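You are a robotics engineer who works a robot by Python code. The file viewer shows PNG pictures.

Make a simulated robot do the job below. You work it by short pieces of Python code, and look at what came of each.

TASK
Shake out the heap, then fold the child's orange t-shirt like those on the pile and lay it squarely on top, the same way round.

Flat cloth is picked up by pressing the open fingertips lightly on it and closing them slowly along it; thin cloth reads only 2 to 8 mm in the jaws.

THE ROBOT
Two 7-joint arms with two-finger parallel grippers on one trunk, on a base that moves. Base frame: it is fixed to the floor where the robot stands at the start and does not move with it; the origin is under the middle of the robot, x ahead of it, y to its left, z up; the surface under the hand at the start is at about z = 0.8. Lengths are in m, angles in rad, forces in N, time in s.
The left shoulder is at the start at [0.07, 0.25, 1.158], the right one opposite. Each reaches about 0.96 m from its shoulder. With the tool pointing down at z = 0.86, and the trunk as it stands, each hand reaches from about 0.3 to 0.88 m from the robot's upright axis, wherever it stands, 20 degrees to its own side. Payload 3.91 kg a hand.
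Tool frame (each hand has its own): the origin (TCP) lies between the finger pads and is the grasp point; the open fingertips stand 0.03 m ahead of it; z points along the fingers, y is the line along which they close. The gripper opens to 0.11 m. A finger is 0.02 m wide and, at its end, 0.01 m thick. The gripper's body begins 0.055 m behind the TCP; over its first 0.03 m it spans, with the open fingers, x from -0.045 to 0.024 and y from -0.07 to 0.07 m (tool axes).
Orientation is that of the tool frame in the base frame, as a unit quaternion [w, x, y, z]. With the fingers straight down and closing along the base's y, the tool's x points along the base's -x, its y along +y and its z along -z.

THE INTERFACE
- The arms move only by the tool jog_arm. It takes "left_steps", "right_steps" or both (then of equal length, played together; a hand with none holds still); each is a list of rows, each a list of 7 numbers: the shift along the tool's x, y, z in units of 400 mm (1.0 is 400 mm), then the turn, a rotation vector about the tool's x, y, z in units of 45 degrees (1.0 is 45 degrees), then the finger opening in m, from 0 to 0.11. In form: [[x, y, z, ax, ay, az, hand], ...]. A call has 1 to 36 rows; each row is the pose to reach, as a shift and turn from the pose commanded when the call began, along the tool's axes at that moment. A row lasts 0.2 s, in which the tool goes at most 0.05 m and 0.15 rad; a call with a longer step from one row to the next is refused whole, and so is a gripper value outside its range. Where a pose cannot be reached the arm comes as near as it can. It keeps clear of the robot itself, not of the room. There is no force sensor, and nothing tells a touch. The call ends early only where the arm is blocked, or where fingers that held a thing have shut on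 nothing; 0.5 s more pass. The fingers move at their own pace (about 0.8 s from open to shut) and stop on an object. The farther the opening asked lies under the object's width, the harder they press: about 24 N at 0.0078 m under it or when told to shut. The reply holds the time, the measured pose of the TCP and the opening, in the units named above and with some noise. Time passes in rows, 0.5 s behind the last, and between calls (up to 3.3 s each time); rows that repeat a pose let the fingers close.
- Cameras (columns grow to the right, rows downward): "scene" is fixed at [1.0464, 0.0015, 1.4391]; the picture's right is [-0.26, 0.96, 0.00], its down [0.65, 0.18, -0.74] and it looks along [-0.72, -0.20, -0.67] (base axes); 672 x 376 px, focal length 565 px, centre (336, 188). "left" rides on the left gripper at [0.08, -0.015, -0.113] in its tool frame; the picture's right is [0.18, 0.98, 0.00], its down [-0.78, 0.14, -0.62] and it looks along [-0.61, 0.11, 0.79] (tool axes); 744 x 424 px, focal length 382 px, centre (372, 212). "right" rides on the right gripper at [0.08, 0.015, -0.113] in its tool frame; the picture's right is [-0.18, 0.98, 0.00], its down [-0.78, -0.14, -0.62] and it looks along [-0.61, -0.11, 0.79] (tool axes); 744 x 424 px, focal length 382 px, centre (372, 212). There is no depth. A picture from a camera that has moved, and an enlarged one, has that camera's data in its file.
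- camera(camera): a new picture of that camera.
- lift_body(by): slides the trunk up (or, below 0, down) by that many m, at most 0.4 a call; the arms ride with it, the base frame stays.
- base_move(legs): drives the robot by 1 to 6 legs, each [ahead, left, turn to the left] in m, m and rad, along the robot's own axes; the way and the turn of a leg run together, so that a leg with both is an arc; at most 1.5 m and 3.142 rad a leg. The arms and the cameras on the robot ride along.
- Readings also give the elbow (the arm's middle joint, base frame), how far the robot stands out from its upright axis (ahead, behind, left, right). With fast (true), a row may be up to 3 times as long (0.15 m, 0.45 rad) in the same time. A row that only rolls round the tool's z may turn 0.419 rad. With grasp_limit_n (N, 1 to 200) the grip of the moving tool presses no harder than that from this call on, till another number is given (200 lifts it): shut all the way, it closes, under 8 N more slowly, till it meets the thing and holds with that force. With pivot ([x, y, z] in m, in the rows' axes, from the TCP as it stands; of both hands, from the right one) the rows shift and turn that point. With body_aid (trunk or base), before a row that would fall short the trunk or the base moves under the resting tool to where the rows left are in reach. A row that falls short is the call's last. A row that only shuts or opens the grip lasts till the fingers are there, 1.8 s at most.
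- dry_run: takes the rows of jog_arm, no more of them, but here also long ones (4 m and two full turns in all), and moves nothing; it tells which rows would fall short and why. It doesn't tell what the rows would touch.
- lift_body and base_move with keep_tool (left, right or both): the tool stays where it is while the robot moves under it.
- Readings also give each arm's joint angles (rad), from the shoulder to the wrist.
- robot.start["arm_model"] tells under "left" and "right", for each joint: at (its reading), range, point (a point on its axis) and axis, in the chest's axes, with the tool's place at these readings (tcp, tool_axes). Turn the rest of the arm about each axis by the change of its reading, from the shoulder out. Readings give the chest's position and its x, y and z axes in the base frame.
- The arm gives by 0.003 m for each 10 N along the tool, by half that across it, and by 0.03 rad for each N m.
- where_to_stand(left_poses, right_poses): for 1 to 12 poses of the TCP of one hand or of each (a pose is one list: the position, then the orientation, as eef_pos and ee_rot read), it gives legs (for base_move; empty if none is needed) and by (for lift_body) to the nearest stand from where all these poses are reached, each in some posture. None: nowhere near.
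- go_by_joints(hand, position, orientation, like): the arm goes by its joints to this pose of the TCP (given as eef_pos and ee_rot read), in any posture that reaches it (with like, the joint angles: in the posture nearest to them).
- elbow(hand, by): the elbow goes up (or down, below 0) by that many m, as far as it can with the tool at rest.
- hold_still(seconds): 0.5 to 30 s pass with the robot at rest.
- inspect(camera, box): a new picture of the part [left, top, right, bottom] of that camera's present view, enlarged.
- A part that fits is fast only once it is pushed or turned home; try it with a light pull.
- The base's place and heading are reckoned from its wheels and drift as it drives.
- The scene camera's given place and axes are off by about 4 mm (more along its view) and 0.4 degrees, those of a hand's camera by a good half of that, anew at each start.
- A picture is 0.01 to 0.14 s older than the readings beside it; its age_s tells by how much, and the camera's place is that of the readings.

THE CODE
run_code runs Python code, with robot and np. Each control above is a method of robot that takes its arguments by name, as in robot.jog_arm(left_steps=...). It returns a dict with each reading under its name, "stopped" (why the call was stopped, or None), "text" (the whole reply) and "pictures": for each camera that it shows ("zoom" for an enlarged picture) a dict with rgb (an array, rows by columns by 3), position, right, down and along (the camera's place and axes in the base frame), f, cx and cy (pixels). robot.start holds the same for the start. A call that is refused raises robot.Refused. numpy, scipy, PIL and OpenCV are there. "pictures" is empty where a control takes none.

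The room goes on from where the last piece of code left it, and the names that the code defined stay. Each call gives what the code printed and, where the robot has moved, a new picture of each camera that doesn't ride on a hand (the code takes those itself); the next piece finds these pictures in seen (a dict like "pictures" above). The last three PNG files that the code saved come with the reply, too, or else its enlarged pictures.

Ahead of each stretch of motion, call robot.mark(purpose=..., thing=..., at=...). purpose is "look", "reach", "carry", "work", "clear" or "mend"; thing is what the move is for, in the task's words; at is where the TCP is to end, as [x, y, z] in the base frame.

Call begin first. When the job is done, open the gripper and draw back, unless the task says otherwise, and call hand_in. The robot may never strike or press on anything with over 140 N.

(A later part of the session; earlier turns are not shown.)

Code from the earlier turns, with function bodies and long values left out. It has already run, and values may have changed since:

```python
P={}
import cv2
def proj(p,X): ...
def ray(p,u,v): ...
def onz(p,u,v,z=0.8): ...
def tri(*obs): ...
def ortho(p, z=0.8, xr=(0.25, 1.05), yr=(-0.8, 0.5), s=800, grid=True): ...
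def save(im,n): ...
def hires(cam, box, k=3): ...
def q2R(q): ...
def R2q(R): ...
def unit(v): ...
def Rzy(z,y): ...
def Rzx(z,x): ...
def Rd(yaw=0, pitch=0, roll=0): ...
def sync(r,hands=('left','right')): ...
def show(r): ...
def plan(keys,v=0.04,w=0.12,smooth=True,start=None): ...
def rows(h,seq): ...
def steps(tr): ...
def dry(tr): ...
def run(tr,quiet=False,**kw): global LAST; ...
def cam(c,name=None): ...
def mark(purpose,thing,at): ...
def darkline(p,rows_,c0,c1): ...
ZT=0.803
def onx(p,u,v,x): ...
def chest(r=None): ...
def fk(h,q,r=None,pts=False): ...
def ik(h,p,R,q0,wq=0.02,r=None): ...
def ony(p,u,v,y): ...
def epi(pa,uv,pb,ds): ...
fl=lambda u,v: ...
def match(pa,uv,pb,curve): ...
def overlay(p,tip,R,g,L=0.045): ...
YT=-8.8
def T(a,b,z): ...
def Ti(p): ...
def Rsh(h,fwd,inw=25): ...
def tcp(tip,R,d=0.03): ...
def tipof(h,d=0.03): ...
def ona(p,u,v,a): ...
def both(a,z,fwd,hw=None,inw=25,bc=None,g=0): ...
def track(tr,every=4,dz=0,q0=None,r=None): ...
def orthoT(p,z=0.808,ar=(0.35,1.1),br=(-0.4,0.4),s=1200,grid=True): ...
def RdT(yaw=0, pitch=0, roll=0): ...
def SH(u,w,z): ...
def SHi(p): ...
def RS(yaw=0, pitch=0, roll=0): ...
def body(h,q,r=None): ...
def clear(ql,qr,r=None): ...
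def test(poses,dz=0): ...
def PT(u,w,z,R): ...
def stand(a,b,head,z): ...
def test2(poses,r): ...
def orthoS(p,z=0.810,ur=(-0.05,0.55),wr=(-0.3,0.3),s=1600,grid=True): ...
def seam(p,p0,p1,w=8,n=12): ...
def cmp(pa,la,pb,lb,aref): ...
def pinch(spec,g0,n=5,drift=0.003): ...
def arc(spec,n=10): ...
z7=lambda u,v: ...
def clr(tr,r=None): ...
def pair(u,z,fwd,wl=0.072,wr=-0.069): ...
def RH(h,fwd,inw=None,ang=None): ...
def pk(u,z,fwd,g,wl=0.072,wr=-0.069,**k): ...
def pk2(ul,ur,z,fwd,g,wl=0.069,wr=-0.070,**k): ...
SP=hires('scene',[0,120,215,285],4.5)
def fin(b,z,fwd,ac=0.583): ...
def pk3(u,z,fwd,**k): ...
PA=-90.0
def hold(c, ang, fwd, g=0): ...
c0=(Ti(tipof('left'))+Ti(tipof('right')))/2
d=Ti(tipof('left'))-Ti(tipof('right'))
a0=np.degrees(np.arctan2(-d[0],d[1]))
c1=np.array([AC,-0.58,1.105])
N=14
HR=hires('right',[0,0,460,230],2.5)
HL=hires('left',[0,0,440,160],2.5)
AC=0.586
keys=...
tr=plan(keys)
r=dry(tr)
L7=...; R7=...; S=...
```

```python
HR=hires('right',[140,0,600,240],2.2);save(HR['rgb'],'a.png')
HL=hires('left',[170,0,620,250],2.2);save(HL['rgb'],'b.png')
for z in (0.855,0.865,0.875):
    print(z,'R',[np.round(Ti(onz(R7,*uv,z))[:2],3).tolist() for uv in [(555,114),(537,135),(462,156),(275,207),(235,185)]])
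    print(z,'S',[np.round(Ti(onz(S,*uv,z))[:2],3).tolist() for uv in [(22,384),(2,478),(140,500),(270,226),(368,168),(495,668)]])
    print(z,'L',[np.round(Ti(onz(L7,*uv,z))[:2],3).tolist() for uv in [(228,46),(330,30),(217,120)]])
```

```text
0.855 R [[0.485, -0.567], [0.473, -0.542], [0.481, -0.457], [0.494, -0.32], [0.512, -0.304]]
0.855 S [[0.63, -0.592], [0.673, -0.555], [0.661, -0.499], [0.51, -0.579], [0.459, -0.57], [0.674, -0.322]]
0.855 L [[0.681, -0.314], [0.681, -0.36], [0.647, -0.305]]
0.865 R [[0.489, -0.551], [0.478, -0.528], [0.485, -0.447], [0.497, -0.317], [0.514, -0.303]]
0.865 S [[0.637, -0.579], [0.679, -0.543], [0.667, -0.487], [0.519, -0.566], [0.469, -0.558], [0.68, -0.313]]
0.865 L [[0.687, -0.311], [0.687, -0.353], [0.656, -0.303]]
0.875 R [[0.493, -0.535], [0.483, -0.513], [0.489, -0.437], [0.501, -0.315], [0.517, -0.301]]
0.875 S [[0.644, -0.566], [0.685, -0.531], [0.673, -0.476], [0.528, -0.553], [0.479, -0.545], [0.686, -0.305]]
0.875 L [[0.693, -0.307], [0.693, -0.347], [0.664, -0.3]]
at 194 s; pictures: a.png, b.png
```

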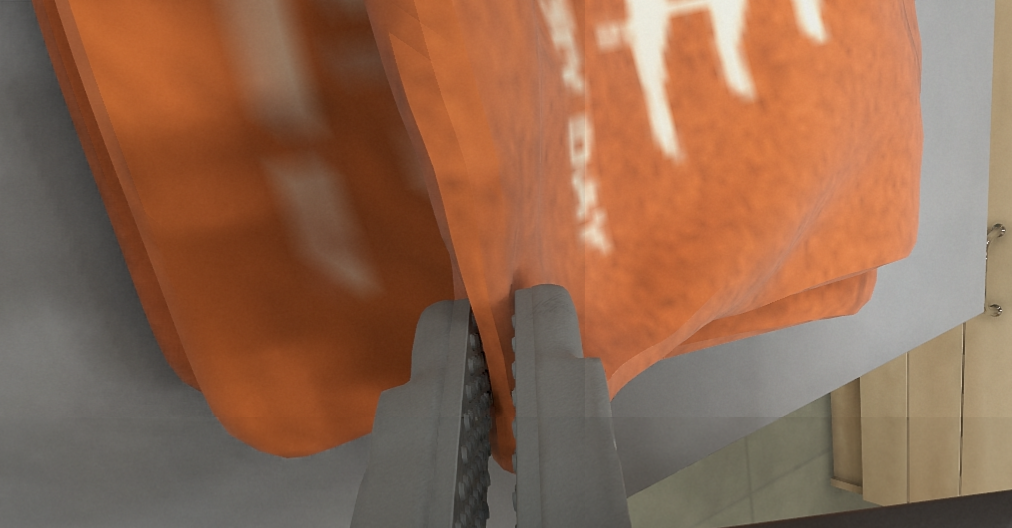

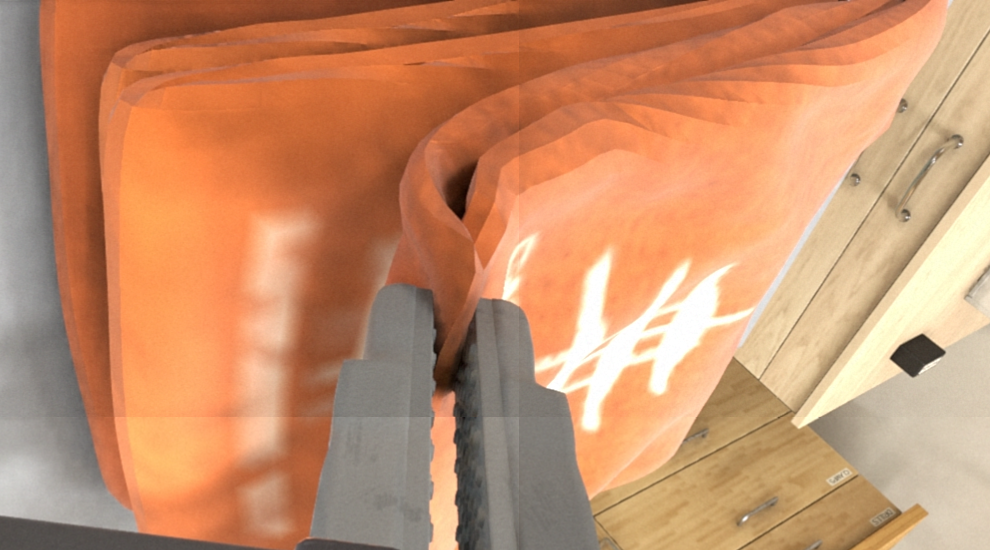

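```python
AC=0.590
tr=plan([dict(hold([AC,-0.336,0.893],PA,42),n=2),dict(hold([AC,-0.329,0.879],PA,47),n=2)])
r=dry(tr)
if 'every row' in r['text']:
    run(tr)
    L7=cam('left','a.png');R7=cam('right','b.png')
    S=hires('scene',[0,80,230,280],4);save(S['rgb'],'c.png')
```

```text
{'left': (4, np.float64(0.014), 0.044), 'right': (4, np.float64(0.014), 0.044)} every row is in reach
t 195.4 stopped None
left [ 0.6093 -0.4057  0.8989] err [-0.1 -0.1 -0. ] rot err 0.003 grip 0.0063 q [0.831, 0.771, -1.182, 1.611, 1.504, -0.675, -1.988] elb [0.681, 0.09, 1.0871]
right [ 0.4609 -0.3831  0.8992] err [-0.7 -0.2  0.4] rot err 0.006 grip 0.0067 q [1.375, -0.058, -2.082, 1.667, -2.428, 1.744, 1.091] elb [0.226, -0.4981, 1.1969]
at 199 s; pictures: scene, a.png, b.png, c.png
```

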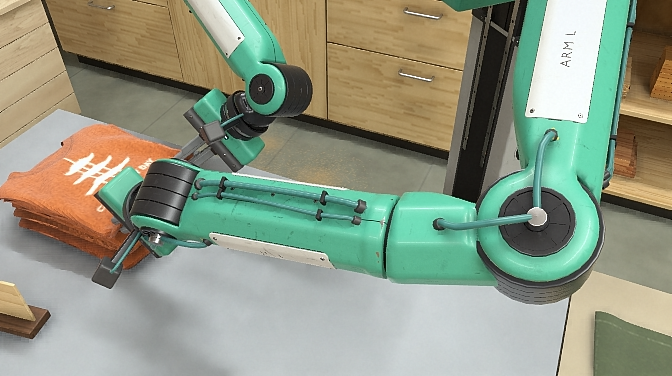

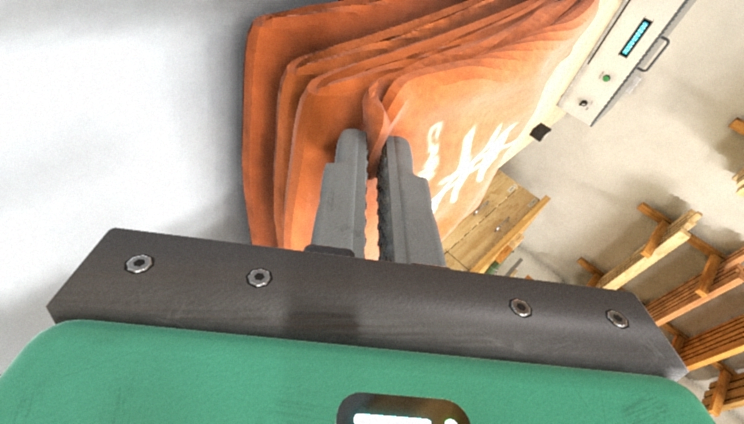

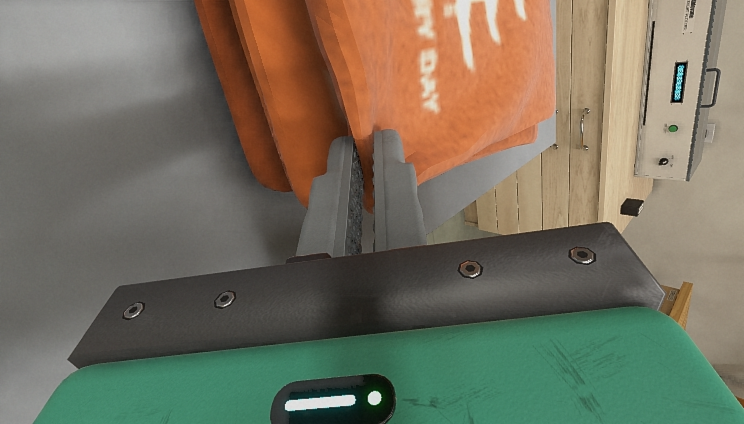

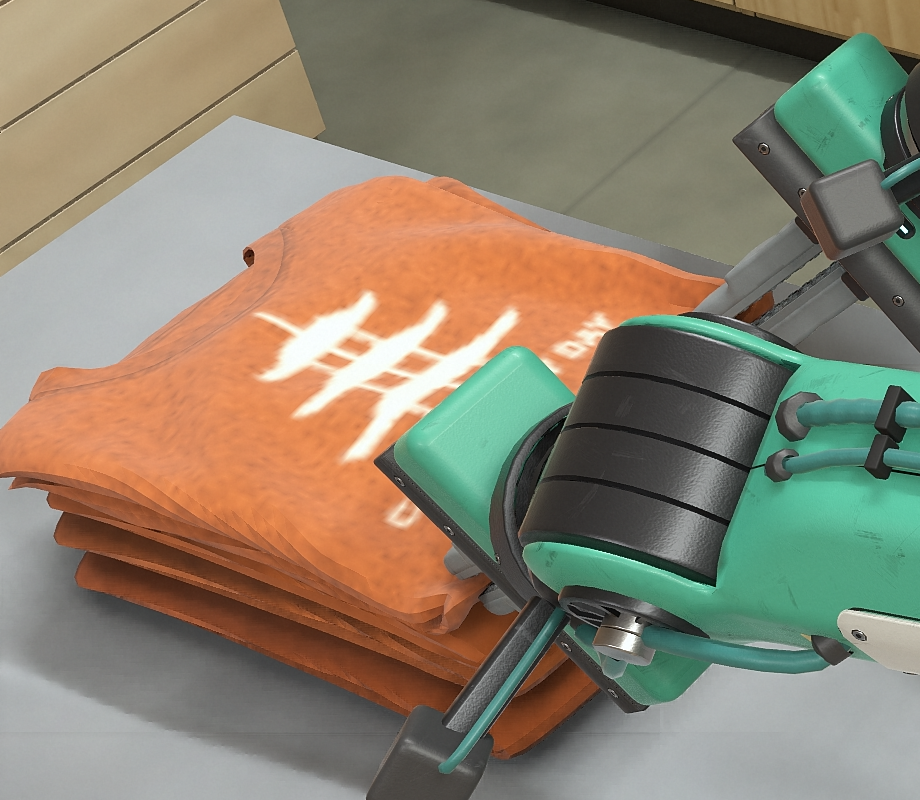

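```python
for nm,a,b in (('our fold corner',(443,632),(366,92)),('pile fold corner',(497,671),(304,93))):
    X,res=tri((S,*a),(L7,*b));print(nm,Ti(X),res)
for nm,a,b in (('our near shoulder',(392,177),(555,112)),('our near hem',(440,179),(536,137))):
    X,res=tri((S,*a),(R7,*b));print(nm,Ti(X),res)
for z in (0.86,0.87,0.88): print(z,[np.round(Ti(onz(S,*uv,z))[:2],3).tolist() for uv in [(42,372),(245,252),(257,313),(392,177)]])
print('pile',[np.round(Ti(onz(SP,*proj(SP,T(*p,0.851)),0.851)),3) for p in [(0.635,-0.556)]])
print('left fingertip by scene',Ti(onx(S,448,567,tipof('left')[0]+0.008)),Ti(tipof('left')))
```

```text
our fold corner [ 0.663  -0.355   0.8483] [array([ 1.9, -0. ]), array([ 1. , -0.8])]
pile fold corner [ 0.6665 -0.3277  0.8401] [array([8.4, 6.7]), array([8.4, 0.5])]
our near shoulder [ 0.4959 -0.5139  0.8845] [array([-0.1, 11.9]), array([6.1, 3.5])]
our near hem [ 0.4786 -0.5072  0.8736] [array([-0.1, 12.5]), array([6.2, 3.7])]
0.86 [[0.625, -0.584], [0.533, -0.569], [0.562, -0.534], [0.465, -0.55]]
0.87 [[0.632, -0.572], [0.541, -0.556], [0.57, -0.522], [0.475, -0.537]]
0.88 [[0.639, -0.559], [0.55, -0.543], [0.578, -0.51], [0.485, -0.525]]
pile [array([ 0.635, -0.556,  0.851])]
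left fingertip by scene [ 0.6666 -0.3356  0.8926] [ 0.6575 -0.329   0.879 ]
at 199 s; pictures: none, as the robot has not moved
```

```python
tr=plan([dict(hold([AC,-0.317,0.878],PA,48),n=2)])
tr2=plan([dict(hold([AC,-0.317,0.878],PA,48),n=2),dict(hold([AC,-0.317,0.880],PA,48,0.024),n=2),dict(hold([AC,-0.283,0.882],PA,47,0.024),n=3),dict(hold([AC,-0.262,0.92],PA,38,0.04),n=2)])
r=dry(tr2)
if 'every row' in r['text']:
    run(tr,quiet=True)
    mark('clear',"folded t-shirt on the pile",tr2['left'][-1][0])
    run({h:s[2:] for h,s in tr2.items()})
    L7=cam('left','a.png');R7=cam('right','b.png')
    S=hires('scene',[0,80,230,280],4);save(S['rgb'],'c.png')
```

```text
{'left': (9, np.float64(0.028), 0.079), 'right': (9, np.float64(0.028), 0.079)} every row is in reach
t 211.4 stopped None
left [ 0.6189 -0.3432  0.9428] err [-0.2 -0.4 -0.2] rot err 0.005 grip 0.0403 q [0.909, 0.925, -1.206, 1.791, 1.487, -0.848, -1.817] elb [0.7012, 0.132, 1.1331]
right [ 0.4699 -0.3206  0.9422] err [-1.4 -0.6 -0.6] rot err 0.005 grip 0.04 q [1.433, -0.103, -1.977, 1.747, -2.279, 1.731, 1.147] elb [0.2419, -0.487, 1.2219]
at 211 s; pictures: scene, a.png, b.png, c.png
```

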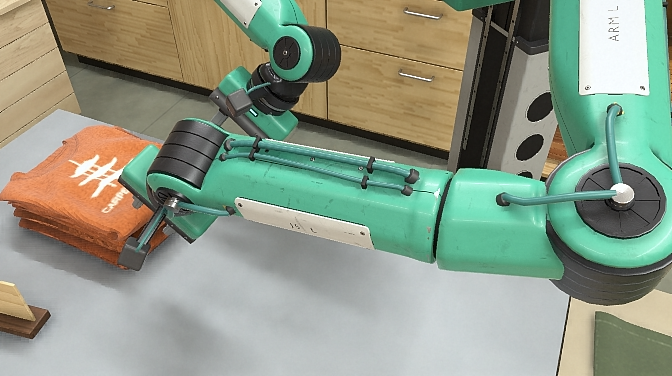

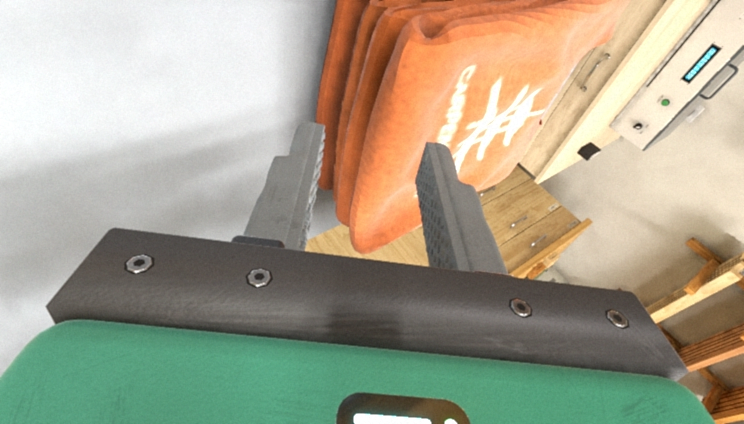

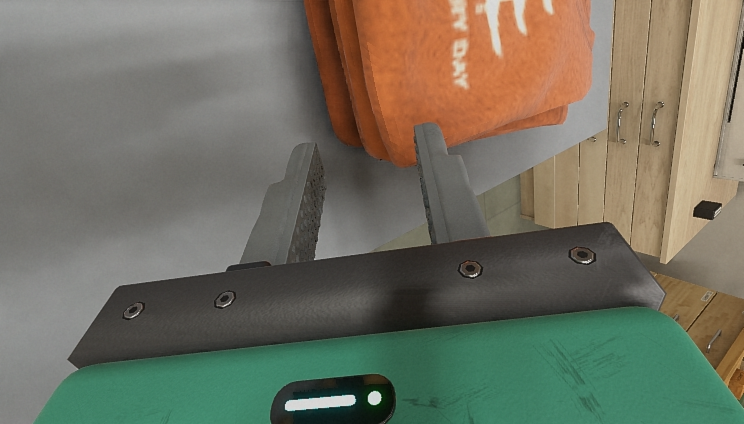

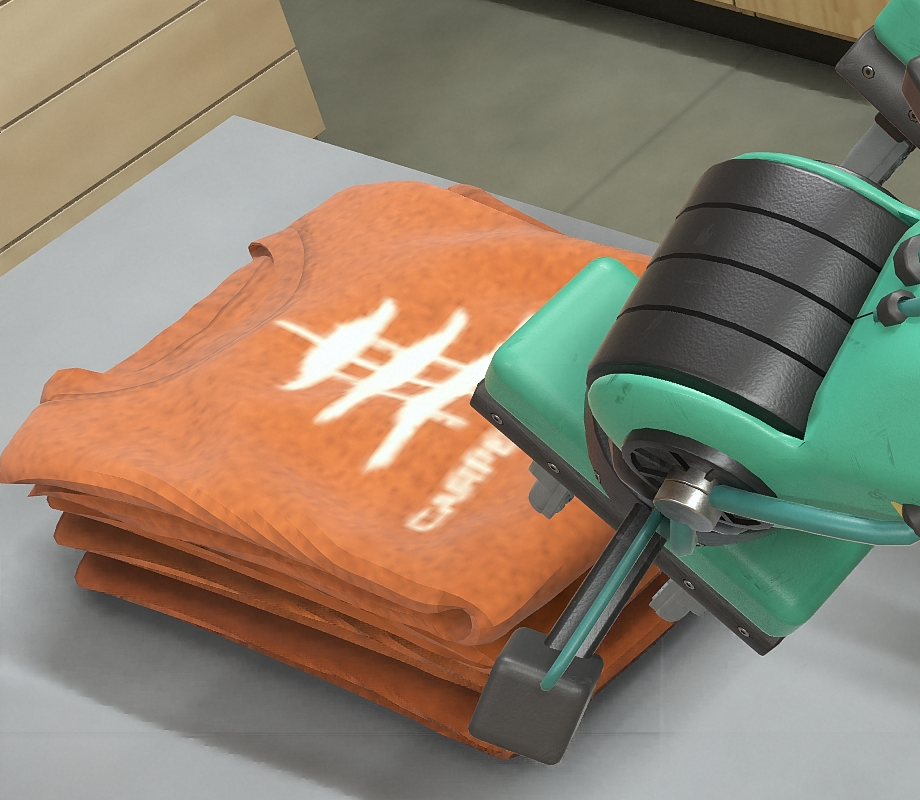

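```python
Rr=RH('right',0,24,ang=YT-90)
tr=plan([dict(left=(T(0.66,-0.17,1.02),RH('left',25,ang=YT-75),0.07),right=(T(0.52,-0.29,1.04),RH('right',22,18,ang=YT-90),0.07)),
         dict(left=(T(0.62,0.05,1.16),RH('left',5,ang=YT-50),0.11),right=(T(0.56,-0.42,1.22),Rr,0.11))])
print(clr(tr));r=dry(tr)
if 'every row' in r['text']:
    mark('clear',"hands away from the pile",tr['right'][-1][0])
    run(tr)
    HR=hires('right',[220,0,540,260],3);save(HR['rgb'],'a.png')
    save(orthoT(HR,z=0.872,ar=(0.43,0.73),br=(-0.62,-0.26),s=2600),'b.png')
    S=hires('scene',[0,80,230,280],4);save(S['rgb'],'c.png')
```

```text
[0.054, 0.06, 0.077, 0.105, 0.142, 0.176, 0.212, 0.253, 0.299, 0.351]
{'left': (10, np.float64(0.04), 0.115), 'right': (10, np.float64(0.037), 0.095)} every row is in reach
t 214.6 stopped None
left [ 0.6201 -0.0459  1.1595] err [-0.3 -0.5 -0.5] rot err 0.003 grip 0.11 q [1.175, 1.66, -0.984, 2.353, 1.874, -1.484, -1.011] elb [0.6321, 0.3598, 1.3009]
right [ 0.488  -0.4995  1.2205] err [-1.2  1.2  0.5] rot err 0.002 grip 0.11 q [1.655, 0.438, -1.389, 1.689, -1.686, 1.415, 0.539] elb [0.065, -0.6038, 1.318]
at 215 s; pictures: scene, a.png, b.png, c.png
```

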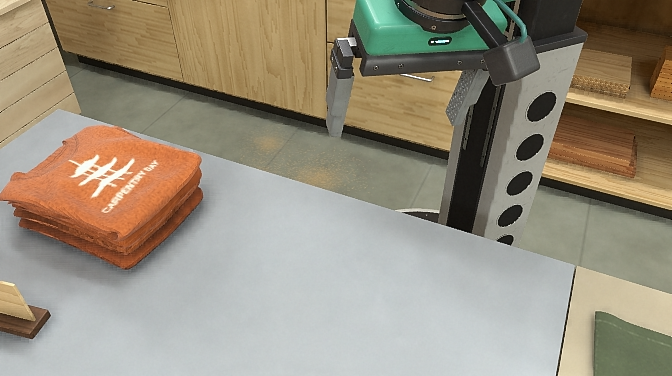

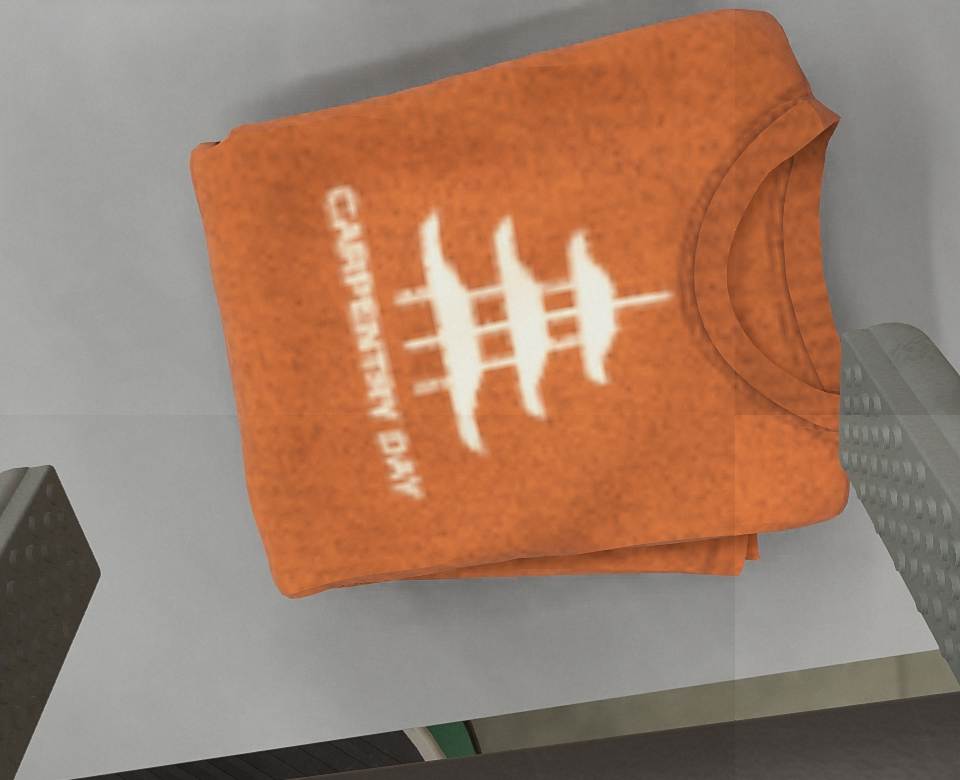

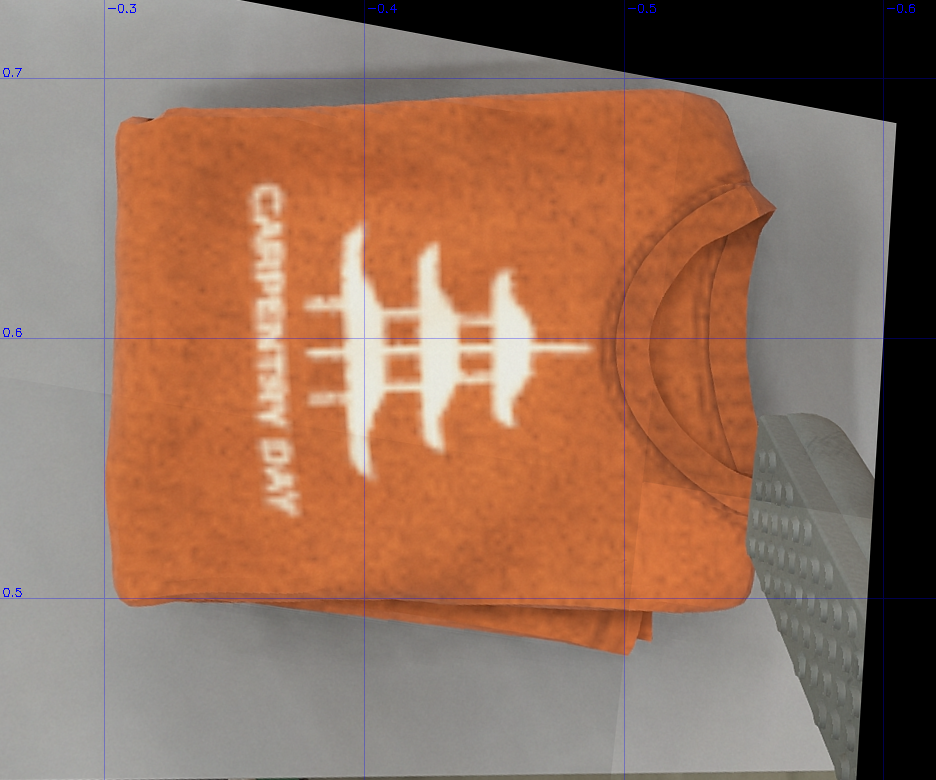

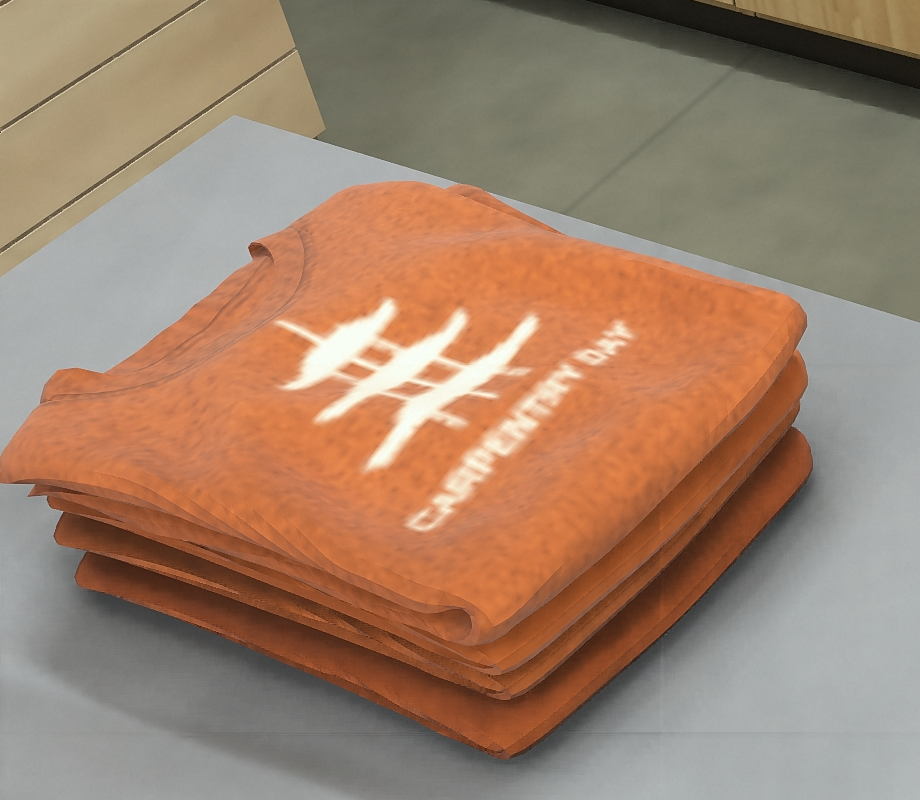

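```python
s1=cam('scene')
a=cv2.cvtColor(P['scene']['rgb'],cv2.COLOR_RGB2GRAY).astype(np.float32);b=cv2.cvtColor(s1['rgb'],cv2.COLOR_RGB2GRAY).astype(np.float32)
for nm,(l,t,r_,bt) in dict(sign=(0,275,64,345),shorts=(585,300,672,376),pile_bottom=(15,232,150,275)).items():
    print(nm,np.round(cv2.phaseCorrelate(a[t:bt,l:r_].copy(),b[t:bt,l:r_].copy())[0],2))
S2=hires('scene',[0,80,230,280],4)
print('change since last picture',np.abs(S2['rgb'].astype(float)-S['rgb']).mean())
save(np.vstack([P['scene']['rgb'],s1['rgb']]),'a.png')
```

```text
sign [0.   0.09]
shorts [-0.01 -0.02]
pile_bottom [0.48 0.34]
change since last picture 1.0292984601449275
at 215 s; pictures: a.png
```

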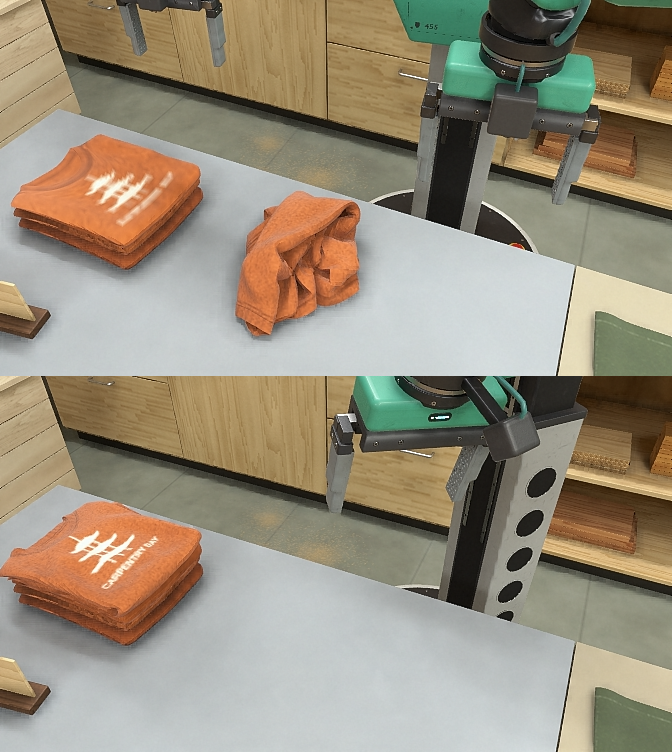

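Request:
hand_in()

```text
Handed in.
```

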